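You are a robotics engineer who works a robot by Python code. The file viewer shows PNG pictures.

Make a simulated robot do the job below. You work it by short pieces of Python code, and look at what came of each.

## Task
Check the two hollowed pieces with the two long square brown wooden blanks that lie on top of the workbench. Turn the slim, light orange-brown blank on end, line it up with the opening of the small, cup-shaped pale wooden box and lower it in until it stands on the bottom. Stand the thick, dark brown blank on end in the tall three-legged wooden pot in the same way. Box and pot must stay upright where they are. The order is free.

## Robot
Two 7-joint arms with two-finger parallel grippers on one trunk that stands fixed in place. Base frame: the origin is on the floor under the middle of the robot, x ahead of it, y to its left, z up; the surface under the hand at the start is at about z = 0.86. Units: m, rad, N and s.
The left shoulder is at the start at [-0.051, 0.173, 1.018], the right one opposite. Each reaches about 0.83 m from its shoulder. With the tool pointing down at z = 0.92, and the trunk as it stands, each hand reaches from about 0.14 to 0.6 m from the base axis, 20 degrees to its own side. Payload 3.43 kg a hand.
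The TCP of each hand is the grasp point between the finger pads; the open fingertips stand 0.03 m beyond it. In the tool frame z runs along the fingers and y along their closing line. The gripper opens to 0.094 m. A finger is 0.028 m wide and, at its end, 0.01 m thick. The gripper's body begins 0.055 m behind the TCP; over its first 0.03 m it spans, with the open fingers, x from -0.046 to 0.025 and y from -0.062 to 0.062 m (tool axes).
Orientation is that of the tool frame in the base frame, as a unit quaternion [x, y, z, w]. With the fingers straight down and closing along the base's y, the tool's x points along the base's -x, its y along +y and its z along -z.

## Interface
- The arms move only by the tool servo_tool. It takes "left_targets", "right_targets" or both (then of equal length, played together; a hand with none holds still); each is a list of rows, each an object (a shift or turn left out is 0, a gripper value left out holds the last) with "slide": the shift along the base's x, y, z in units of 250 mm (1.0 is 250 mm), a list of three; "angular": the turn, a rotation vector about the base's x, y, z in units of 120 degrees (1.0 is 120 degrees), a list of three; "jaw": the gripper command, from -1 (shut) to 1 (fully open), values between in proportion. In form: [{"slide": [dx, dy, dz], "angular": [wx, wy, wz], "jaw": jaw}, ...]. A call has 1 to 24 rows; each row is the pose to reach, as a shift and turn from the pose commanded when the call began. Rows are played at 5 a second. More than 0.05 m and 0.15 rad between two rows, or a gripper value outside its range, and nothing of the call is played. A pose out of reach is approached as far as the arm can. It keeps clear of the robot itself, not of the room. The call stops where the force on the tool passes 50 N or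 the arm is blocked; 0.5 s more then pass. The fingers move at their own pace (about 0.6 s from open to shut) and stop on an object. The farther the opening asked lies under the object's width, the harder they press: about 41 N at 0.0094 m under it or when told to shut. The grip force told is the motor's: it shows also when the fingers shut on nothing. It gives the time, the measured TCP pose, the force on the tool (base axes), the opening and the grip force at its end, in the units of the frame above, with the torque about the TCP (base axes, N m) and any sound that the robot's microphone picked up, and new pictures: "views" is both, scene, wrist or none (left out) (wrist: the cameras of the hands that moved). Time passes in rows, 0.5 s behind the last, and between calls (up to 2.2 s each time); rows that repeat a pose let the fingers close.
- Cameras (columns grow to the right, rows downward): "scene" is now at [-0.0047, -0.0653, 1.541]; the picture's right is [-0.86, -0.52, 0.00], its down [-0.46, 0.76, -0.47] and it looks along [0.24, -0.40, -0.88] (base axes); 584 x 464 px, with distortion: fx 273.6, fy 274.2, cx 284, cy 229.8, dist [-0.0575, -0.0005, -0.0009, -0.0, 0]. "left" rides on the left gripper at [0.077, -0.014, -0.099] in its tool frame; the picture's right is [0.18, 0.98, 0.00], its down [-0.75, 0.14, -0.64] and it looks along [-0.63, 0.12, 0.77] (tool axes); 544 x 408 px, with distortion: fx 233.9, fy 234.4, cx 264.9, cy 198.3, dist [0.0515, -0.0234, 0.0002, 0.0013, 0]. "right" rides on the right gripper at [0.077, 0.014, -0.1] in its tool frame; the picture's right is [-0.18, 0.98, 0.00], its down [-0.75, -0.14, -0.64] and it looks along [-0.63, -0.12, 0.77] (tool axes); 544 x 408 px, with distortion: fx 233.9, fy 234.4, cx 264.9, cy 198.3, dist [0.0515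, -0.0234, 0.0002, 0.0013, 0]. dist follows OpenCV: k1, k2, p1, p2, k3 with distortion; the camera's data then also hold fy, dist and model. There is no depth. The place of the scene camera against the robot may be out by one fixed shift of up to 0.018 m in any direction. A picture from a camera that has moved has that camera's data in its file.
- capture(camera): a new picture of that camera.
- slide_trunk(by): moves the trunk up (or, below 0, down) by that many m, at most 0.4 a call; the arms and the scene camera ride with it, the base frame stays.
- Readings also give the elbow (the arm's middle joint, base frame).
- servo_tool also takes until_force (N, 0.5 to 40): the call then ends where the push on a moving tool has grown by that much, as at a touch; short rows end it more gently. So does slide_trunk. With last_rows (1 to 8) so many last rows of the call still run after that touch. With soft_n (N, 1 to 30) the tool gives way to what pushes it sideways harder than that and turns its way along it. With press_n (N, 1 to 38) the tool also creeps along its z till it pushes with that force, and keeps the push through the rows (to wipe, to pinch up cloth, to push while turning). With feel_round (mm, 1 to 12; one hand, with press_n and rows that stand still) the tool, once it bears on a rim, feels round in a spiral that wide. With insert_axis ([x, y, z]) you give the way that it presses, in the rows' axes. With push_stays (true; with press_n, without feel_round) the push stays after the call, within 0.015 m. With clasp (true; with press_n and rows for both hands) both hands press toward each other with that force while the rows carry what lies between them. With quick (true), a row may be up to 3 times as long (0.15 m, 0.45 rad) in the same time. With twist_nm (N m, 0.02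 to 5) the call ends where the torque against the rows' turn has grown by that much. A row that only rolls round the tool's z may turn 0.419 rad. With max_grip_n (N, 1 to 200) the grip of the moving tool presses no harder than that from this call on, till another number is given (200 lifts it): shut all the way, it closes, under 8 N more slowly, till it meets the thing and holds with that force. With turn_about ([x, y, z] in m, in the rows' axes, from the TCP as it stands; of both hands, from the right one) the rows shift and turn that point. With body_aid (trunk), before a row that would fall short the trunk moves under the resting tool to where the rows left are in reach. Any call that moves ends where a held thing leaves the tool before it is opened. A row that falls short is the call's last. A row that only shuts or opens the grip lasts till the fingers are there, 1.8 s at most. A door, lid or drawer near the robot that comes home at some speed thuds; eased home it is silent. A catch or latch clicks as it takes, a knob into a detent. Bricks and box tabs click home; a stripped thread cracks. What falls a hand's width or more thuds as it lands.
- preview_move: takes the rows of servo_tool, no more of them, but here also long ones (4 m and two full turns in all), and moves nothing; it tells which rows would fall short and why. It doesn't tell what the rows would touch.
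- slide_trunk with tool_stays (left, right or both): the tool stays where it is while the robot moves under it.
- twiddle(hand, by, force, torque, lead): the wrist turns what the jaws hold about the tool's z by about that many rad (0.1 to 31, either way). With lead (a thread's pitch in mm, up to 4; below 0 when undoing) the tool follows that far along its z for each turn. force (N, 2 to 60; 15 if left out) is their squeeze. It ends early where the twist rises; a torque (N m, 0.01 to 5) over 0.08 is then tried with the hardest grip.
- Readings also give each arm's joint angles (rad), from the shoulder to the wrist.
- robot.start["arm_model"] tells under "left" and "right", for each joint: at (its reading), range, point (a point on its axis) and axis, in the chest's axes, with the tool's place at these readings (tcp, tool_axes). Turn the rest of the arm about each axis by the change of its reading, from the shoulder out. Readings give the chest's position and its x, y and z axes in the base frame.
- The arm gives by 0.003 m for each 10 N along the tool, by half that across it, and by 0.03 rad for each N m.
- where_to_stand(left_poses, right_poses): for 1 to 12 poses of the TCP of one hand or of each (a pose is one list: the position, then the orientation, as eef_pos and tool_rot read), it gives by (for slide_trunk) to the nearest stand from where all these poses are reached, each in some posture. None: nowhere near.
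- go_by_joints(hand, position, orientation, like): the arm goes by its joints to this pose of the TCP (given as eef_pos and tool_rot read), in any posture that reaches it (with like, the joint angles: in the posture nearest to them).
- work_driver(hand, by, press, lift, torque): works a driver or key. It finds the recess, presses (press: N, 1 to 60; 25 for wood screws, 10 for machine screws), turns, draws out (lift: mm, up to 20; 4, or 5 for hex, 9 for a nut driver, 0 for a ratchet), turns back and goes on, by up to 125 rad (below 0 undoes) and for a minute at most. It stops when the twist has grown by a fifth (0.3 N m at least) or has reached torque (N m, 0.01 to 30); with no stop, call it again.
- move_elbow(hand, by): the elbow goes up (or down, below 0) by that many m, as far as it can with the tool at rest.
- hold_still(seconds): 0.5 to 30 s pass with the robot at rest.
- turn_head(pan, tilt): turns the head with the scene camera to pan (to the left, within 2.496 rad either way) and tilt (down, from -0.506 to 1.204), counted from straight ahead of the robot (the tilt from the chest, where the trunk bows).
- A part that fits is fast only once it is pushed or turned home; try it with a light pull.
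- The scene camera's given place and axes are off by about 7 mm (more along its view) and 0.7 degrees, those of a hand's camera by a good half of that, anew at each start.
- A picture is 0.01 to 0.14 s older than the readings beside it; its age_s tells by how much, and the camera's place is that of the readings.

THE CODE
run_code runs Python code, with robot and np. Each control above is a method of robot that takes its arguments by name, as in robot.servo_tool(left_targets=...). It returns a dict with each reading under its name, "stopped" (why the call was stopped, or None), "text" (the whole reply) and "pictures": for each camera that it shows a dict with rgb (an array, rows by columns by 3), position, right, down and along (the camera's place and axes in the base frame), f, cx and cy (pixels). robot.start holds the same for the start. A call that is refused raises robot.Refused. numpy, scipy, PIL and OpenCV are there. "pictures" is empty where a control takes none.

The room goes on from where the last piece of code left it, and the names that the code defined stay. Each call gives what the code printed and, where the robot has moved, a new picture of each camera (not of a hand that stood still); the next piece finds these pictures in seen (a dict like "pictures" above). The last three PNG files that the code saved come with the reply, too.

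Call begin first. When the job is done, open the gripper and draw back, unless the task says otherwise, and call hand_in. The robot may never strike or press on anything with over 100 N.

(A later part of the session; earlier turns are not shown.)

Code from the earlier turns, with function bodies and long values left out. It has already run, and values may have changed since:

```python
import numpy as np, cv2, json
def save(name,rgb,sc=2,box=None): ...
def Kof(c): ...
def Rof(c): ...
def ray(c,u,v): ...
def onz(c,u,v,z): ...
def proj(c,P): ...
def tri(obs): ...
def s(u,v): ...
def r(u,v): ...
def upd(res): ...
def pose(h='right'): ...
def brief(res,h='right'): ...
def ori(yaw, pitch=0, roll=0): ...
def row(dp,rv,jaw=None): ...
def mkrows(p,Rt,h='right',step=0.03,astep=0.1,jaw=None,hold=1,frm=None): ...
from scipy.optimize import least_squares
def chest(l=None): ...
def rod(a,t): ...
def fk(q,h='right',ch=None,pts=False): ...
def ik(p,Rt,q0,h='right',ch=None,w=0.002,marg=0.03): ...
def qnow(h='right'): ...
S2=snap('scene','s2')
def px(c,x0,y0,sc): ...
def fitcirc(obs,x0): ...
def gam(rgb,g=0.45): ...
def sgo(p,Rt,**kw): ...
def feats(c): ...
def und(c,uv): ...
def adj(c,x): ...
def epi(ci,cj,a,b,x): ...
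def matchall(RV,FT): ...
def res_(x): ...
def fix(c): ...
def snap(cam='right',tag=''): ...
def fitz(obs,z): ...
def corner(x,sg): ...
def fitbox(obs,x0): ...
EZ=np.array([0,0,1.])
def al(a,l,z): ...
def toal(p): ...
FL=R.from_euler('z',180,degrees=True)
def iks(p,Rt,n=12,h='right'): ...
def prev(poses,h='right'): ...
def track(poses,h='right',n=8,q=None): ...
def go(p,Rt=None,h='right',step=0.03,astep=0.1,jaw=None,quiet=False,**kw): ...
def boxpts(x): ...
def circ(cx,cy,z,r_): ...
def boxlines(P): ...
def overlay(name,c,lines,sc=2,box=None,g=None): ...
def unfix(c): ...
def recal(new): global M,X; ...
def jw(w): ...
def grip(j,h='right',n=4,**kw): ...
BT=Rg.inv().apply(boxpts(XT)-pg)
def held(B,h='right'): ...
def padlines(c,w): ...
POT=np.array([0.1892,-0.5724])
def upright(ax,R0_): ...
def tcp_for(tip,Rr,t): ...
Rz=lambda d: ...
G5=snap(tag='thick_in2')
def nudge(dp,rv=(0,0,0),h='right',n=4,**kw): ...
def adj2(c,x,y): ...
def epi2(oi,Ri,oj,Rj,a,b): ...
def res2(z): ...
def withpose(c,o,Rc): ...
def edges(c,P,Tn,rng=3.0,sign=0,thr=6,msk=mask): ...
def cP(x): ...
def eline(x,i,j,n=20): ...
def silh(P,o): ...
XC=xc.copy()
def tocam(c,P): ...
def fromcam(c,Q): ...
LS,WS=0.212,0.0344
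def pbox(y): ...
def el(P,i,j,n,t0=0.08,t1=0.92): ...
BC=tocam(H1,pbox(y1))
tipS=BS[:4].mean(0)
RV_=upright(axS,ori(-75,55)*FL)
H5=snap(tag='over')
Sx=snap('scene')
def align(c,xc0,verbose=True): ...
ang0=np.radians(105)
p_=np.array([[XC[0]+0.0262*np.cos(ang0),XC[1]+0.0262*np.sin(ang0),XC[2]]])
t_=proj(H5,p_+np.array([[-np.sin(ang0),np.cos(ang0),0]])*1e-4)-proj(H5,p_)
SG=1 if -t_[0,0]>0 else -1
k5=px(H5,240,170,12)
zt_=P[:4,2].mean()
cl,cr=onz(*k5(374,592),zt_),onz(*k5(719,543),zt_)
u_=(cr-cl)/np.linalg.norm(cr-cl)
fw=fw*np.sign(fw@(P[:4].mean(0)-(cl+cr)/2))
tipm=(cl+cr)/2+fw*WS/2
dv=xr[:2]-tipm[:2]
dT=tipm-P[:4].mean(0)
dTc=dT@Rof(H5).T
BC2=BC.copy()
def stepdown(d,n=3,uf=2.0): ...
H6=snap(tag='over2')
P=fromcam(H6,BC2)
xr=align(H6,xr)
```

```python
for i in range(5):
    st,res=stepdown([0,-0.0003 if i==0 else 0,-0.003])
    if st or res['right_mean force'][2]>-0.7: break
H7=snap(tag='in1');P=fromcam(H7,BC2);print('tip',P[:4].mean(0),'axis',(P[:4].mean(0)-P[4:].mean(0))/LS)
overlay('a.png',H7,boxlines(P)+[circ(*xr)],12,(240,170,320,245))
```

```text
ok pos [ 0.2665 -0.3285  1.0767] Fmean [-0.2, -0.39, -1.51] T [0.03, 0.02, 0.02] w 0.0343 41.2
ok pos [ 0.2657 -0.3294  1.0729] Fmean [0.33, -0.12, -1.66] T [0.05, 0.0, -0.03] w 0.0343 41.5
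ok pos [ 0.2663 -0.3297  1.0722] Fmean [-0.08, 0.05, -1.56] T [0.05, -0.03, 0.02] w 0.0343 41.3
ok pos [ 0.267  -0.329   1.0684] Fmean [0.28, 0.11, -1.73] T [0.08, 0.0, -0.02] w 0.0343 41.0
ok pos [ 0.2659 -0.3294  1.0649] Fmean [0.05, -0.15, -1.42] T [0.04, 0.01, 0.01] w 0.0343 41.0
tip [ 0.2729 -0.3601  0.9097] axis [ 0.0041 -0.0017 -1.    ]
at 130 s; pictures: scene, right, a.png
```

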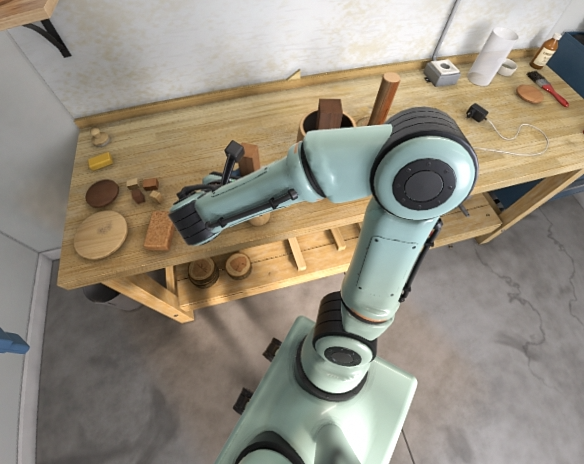

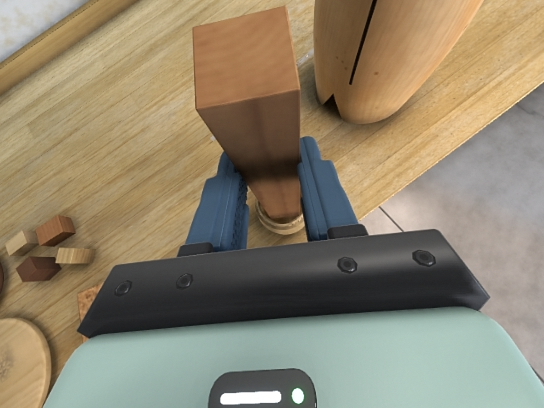

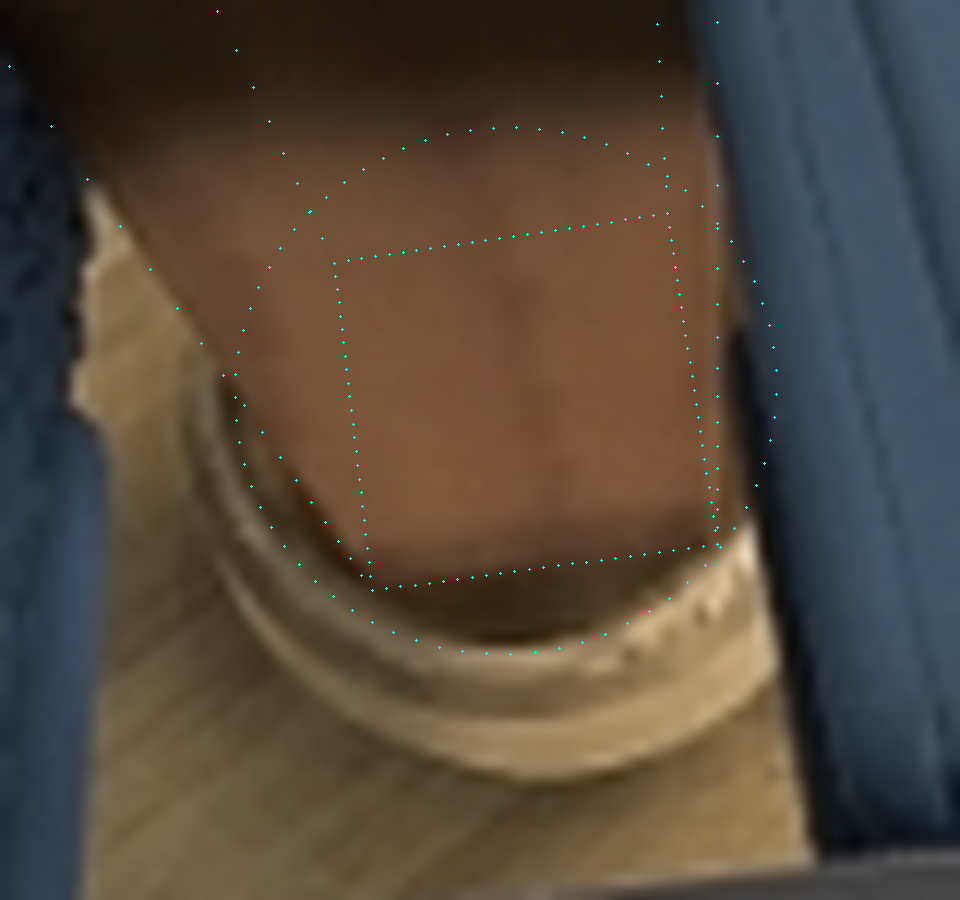

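```python
for i in range(14):
    z=pose()[0][2]
    dz=-0.006 if z>1.042 else -0.003
    st,res=stepdown([0.0005 if i==0 else 0,-0.0002 if i==0 else 0,dz],n=4)
    F=res['right_mean force']
    if st or F[2]>-0.7 or np.hypot(F[0],F[1])>1: break
H8=snap(tag='in2');P=fromcam(H8,BC2);print('tip',P[:4].mean(0),'axis',(P[:4].mean(0)-P[4:].mean(0))/LS)
overlay('a.png',H8,boxlines(P)+[circ(*xr)],12,(240,170,320,245))
```

```text
ok pos [ 0.2668 -0.3305  1.0601] Fmean [-0.15, 0.01, -1.65] T [0.09, 0.0, 0.0] w 0.0343 40.7
ok pos [ 0.2665 -0.33    1.053 ] Fmean [0.06, -0.13, -1.54] T [0.03, 0.01, 0.03] w 0.0343 40.8
ok pos [ 0.2659 -0.3313  1.047 ] Fmean [0.01, 0.06, -1.58] T [0.06, 0.01, 0.04] w 0.0343 41.3
ok pos [ 0.2667 -0.3314  1.0415] Fmean [0.28, -0.07, -1.45] T [0.07, 0.03, 0.02] w 0.0343 40.8
ok pos [ 0.2667 -0.331   1.0384] Fmean [-0.3, -0.15, -1.62] T [0.02, 0.06, -0.01] w 0.0343 41.2
ok pos [ 0.2659 -0.3311  1.035 ] Fmean [-0.08, 0.25, -1.65] T [0.07, 0.0, 0.0] w 0.0343 40.9
ok pos [ 0.2673 -0.3309  1.0312] Fmean [0.13, -0.16, -1.51] T [0.05, 0.0, -0.01] w 0.0343 41.1
ok pos [ 0.2662 -0.3303  1.0294] Fmean [-0.22, 0.15, -1.64] T [0.03, 0.03, -0.01] w 0.0343 41.3
ok pos [ 0.2659 -0.3308  1.0258] Fmean [0.02, -0.12, -1.79] T [0.05, 0.0, -0.01] w 0.0343 41.2
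ok pos [ 0.2666 -0.3306  1.0235] Fmean [0.31, -0.49, -1.5] T [0.03, 0.01, -0.03] w 0.0343 40.7
stop pos [ 0.2663 -0.3301  1.0233] Fmean [0.11, -0.39, 0.21] T [0.0, -0.02, 0.02] w 0.0343 41.4
tip [ 0.2735 -0.3603  0.8675] axis [ 0.0054 -0.0048 -1.    ]
at 152 s; pictures: scene, right, a.png
```

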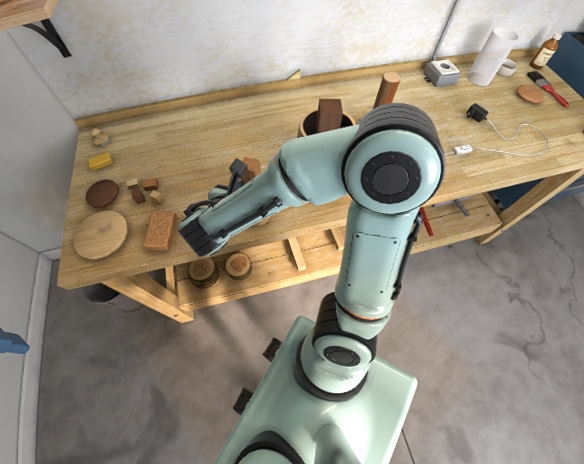

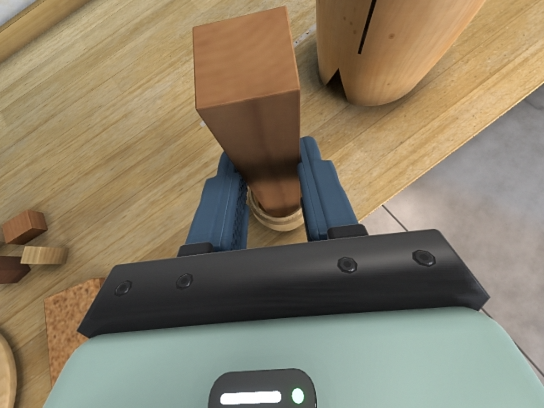

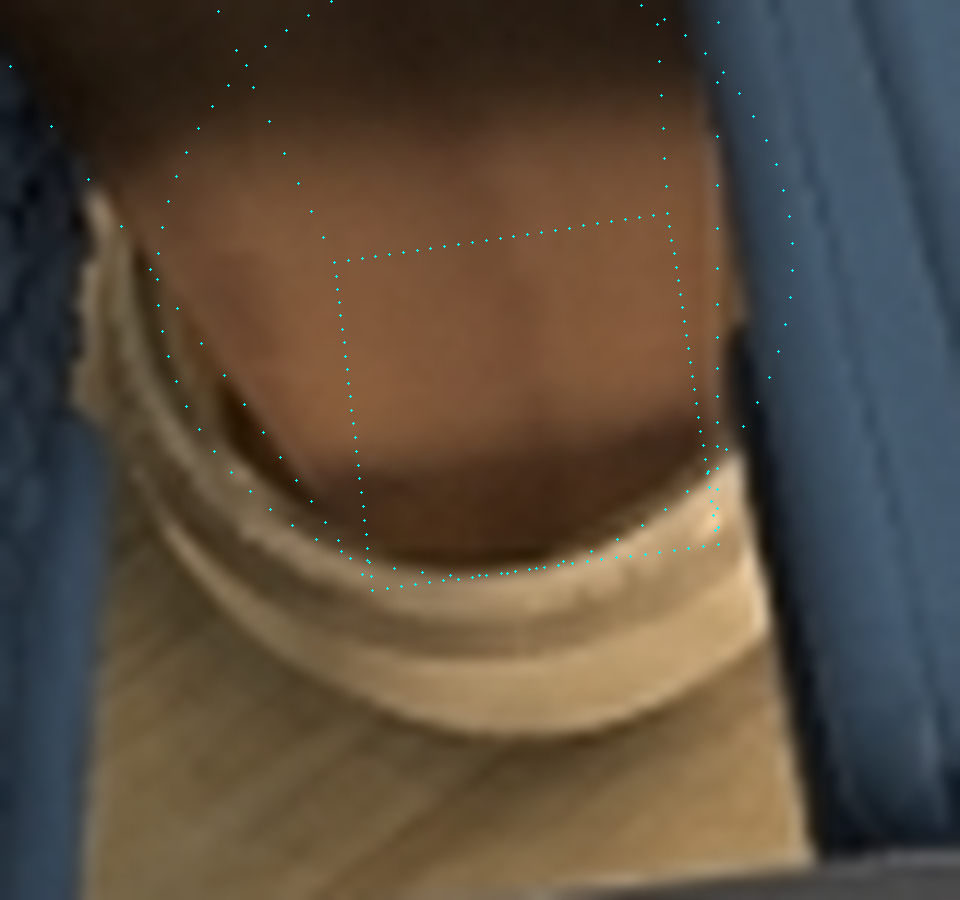

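```python
grip(jw(0.038),n=4); grip(jw(0.046),n=3); grip(jw(0.07),n=3)
p0,Rc=pose();zt=Rc.apply([0,0,1])
pv=prev([(p0-0.03*zt+[0,0,0.005],Rc),(p0-0.06*zt+[0,0,0.02],Rc)])
r_=go(p0-0.03*zt+[0,0,0.005],Rc,step=0.006,until_force=3)
if not r_['stopped']: r_=go(p0-0.06*zt+[0,0,0.02],Rc,step=0.01,jaw=1)
H9=snap(tag='rel');save('a.png',H9['rgb'],2)
```

```text
t 152.8 stop: None | pos [ 0.2663 -0.3301  1.0233] rot [ 0.702 -0.539  0.37   0.283] F [-0.8, 0.0, 0.0] T [0.0, 0.0, 0.01] w 0.0383 gf 0.0 
   q [-0.246, -0.04, -0.019, 2.375, -1.452, 1.365, -0.794] elbow [0.0105, -0.2818, 1.3191] {}
t 153.8 stop: None | pos [ 0.2663 -0.3301  1.0233] rot [ 0.702 -0.539  0.37   0.283] F [0.9, 0.6, 0.6] T [0.02, -0.02, 0.03] w 0.0463 gf 0.1 
   q [-0.246, -0.04, -0.019, 2.375, -1.452, 1.365, -0.794] elbow [0.0105, -0.2818, 1.3191] {}
t 154.8 stop: None | pos [ 0.2663 -0.3301  1.0233] rot [ 0.702 -0.539  0.37   0.283] F [1.0, -0.3, -0.1] T [-0.02, 0.03, 0.04] w 0.07 gf 0.0 
   q [-0.246, -0.04, -0.019, 2.375, -1.452, 1.365, -0.794] elbow [0.0105, -0.2818, 1.3191] {}
every row is in reach
t 156.7 stop: None | pos [ 0.26   -0.3065  1.0453] rot [ 0.701 -0.539  0.37   0.284] F [0.2, -0.3, -0.4] T [0.01, 0.0, -0.01] w 0.07 gf 0.1 
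   q [-0.302, -0.066, 0.044, 2.354, -1.363, 1.456, -0.829] elbow [0.0057, -0.2812, 1.322] {}
   >> ["right joints allow a turn about the tool's z of: [3.84, -2.094]"]
t 158.2 stop: None | pos [ 0.2531 -0.2819  1.0756] rot [ 0.702 -0.539  0.37   0.283] F [0.0, 0.5, -0.1] T [0.06, 0.03, -0.01] w 0.0939 gf 0.0 
   q [-0.36, -0.093, 0.113, 2.304, -1.276, 1.566, -0.881] elbow [-0.0086, -0.2777, 1.3218] {}
   >> ["right joints allow a turn about the tool's z of: [3.84, -2.094]"]
at 158 s; pictures: scene, right, a.png
```

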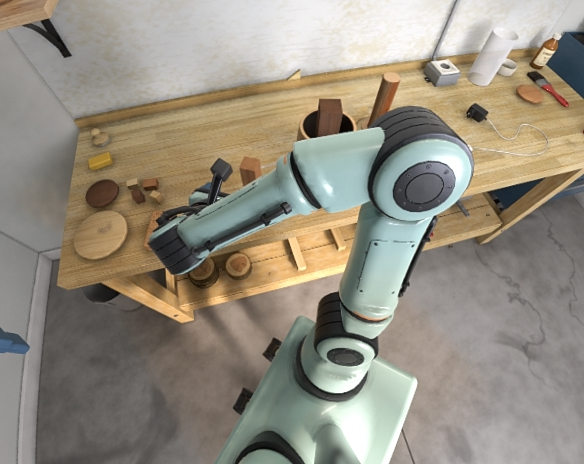

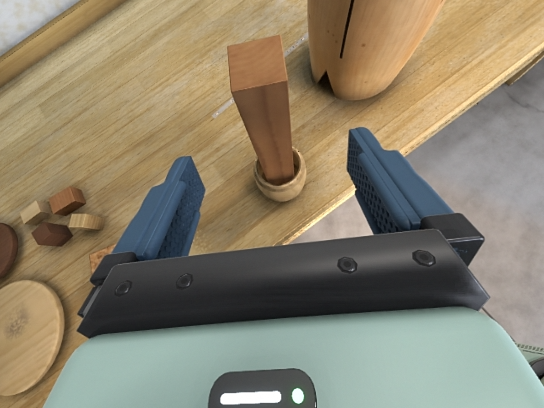

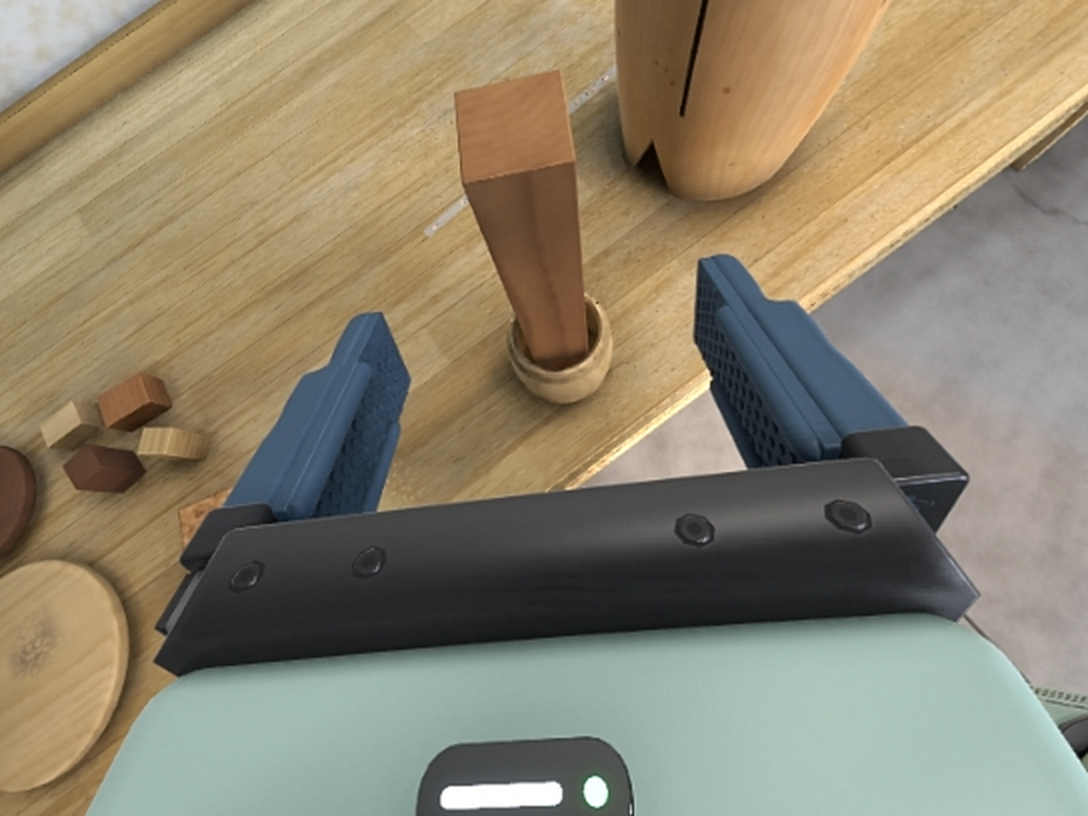

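```python
Pstand=P.copy()
path=[([0.255,-0.265,1.16],ori(-75,55)*FL),([0.27,-0.25,1.21],ori(-85,55)*FL)]
track(path);pv=prev(path)
if 'every row' in pv['text']:
    for p,Rt in path: r_=go(p,Rt,step=0.02)
r_=upd(robot.hold_still(seconds=3))
H10=snap(tag='final');Sx=snap('scene')
PT=G5['rot'].apply(BT)+G5['tcp']
overlay('a.png',H10,boxlines(Pstand)+boxlines(PT)+[circ(*XC),circ(*POT,1.058,0.062)],3,(130,0,450,260))
save('b.png',np.hstack([S2['rgb'][60:300,50:450],Sx['rgb'][60:300,50:450]]),2)
```

```text
[ 0.255 -0.265  1.16 ] [-0.42 -0.15  0.19  2.08 -1.2   1.75 -1.11] err 0.0 elbow [-0.02 -0.28  1.32] wrist [ 0.21 -0.1   1.28]
[ 0.27 -0.25  1.21] [ 0.2  -0.02  0.85  1.79 -1.18  1.98 -1.12] err 0.0014 elbow [ 0.01 -0.26  1.32] wrist [ 0.25 -0.08  1.33]
every row is in reach
t 159.7 stop: None | pos [ 0.255  -0.2654  1.1608] rot [ 0.705 -0.54   0.367  0.278] F [0.6, 0.6, 0.6] T [-0.02, 0.03, -0.01] w 0.0939 gf 0.0 
   q [-0.415, -0.147, 0.195, 2.079, -1.206, 1.751, -1.108] elbow [-0.0247, -0.2828, 1.3206] {}
   >> ["right joints allow a turn about the tool's z of: [4.014, -1.92]"]
t 161.0 stop: None | pos [ 0.27 -0.25  1.21] rot [ 0.655 -0.597  0.341  0.313] F [-0.1, 0.0, 0.8] T [0.02, 0.0, 0.04] w 0.0939 gf 0.1 
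   q [-0.426, -0.002, 0.236, 1.784, -1.19, 1.995, -1.122] elbow [0.0187, -0.2657, 1.3241] {}
   >> ["right joints allow a turn about the tool's z of: [4.014, -1.745]"]
at 164 s; pictures: scene, right, a.png, b.png
```

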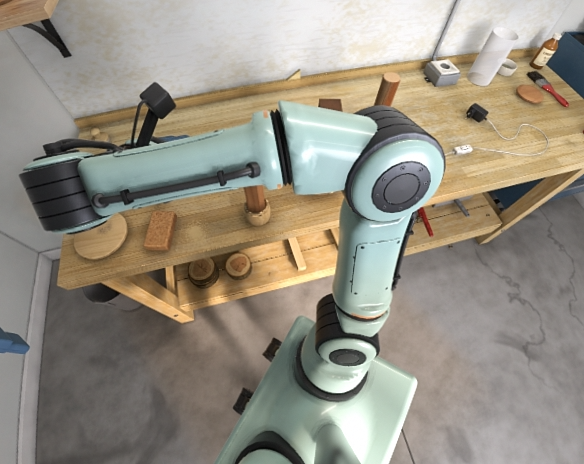

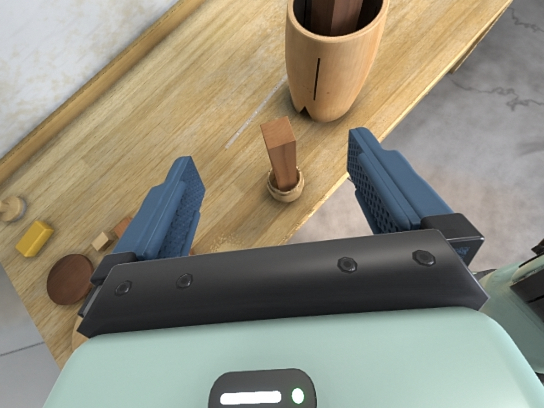

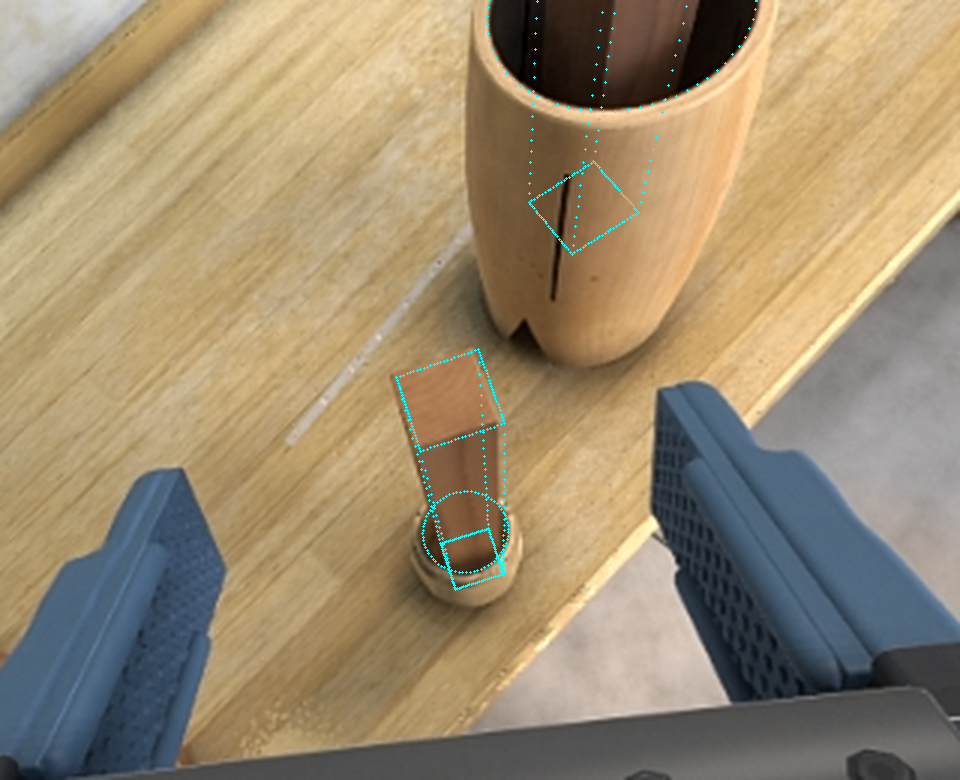

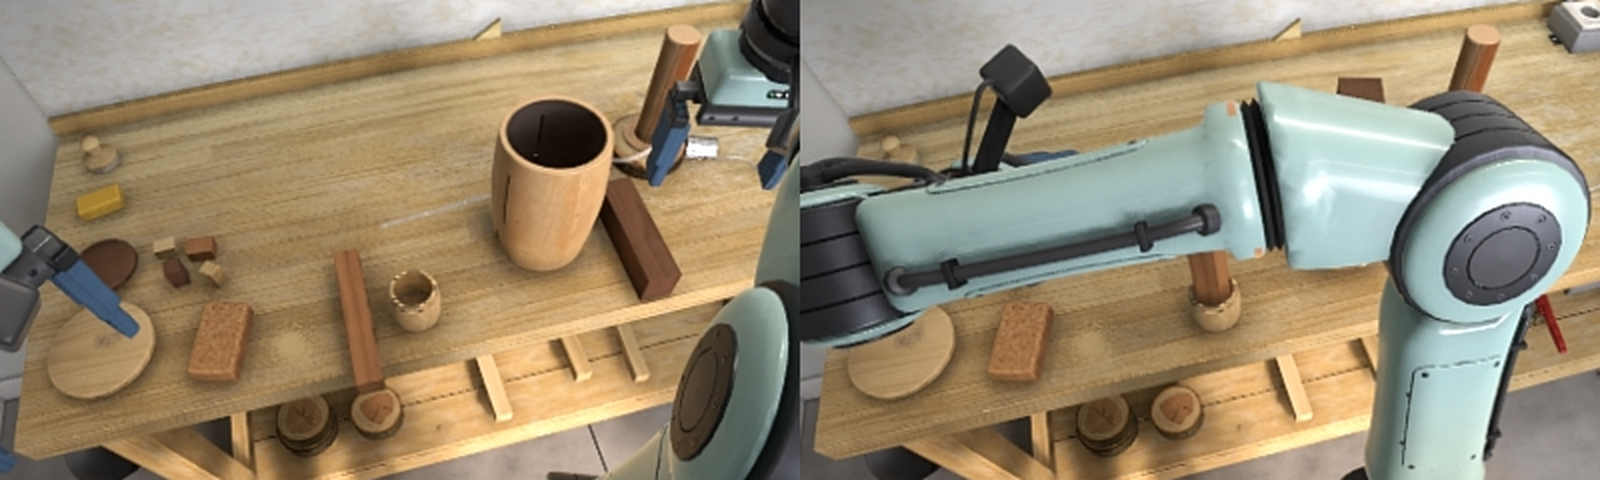

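Request:
hand_in()

```text
Handed in.
```

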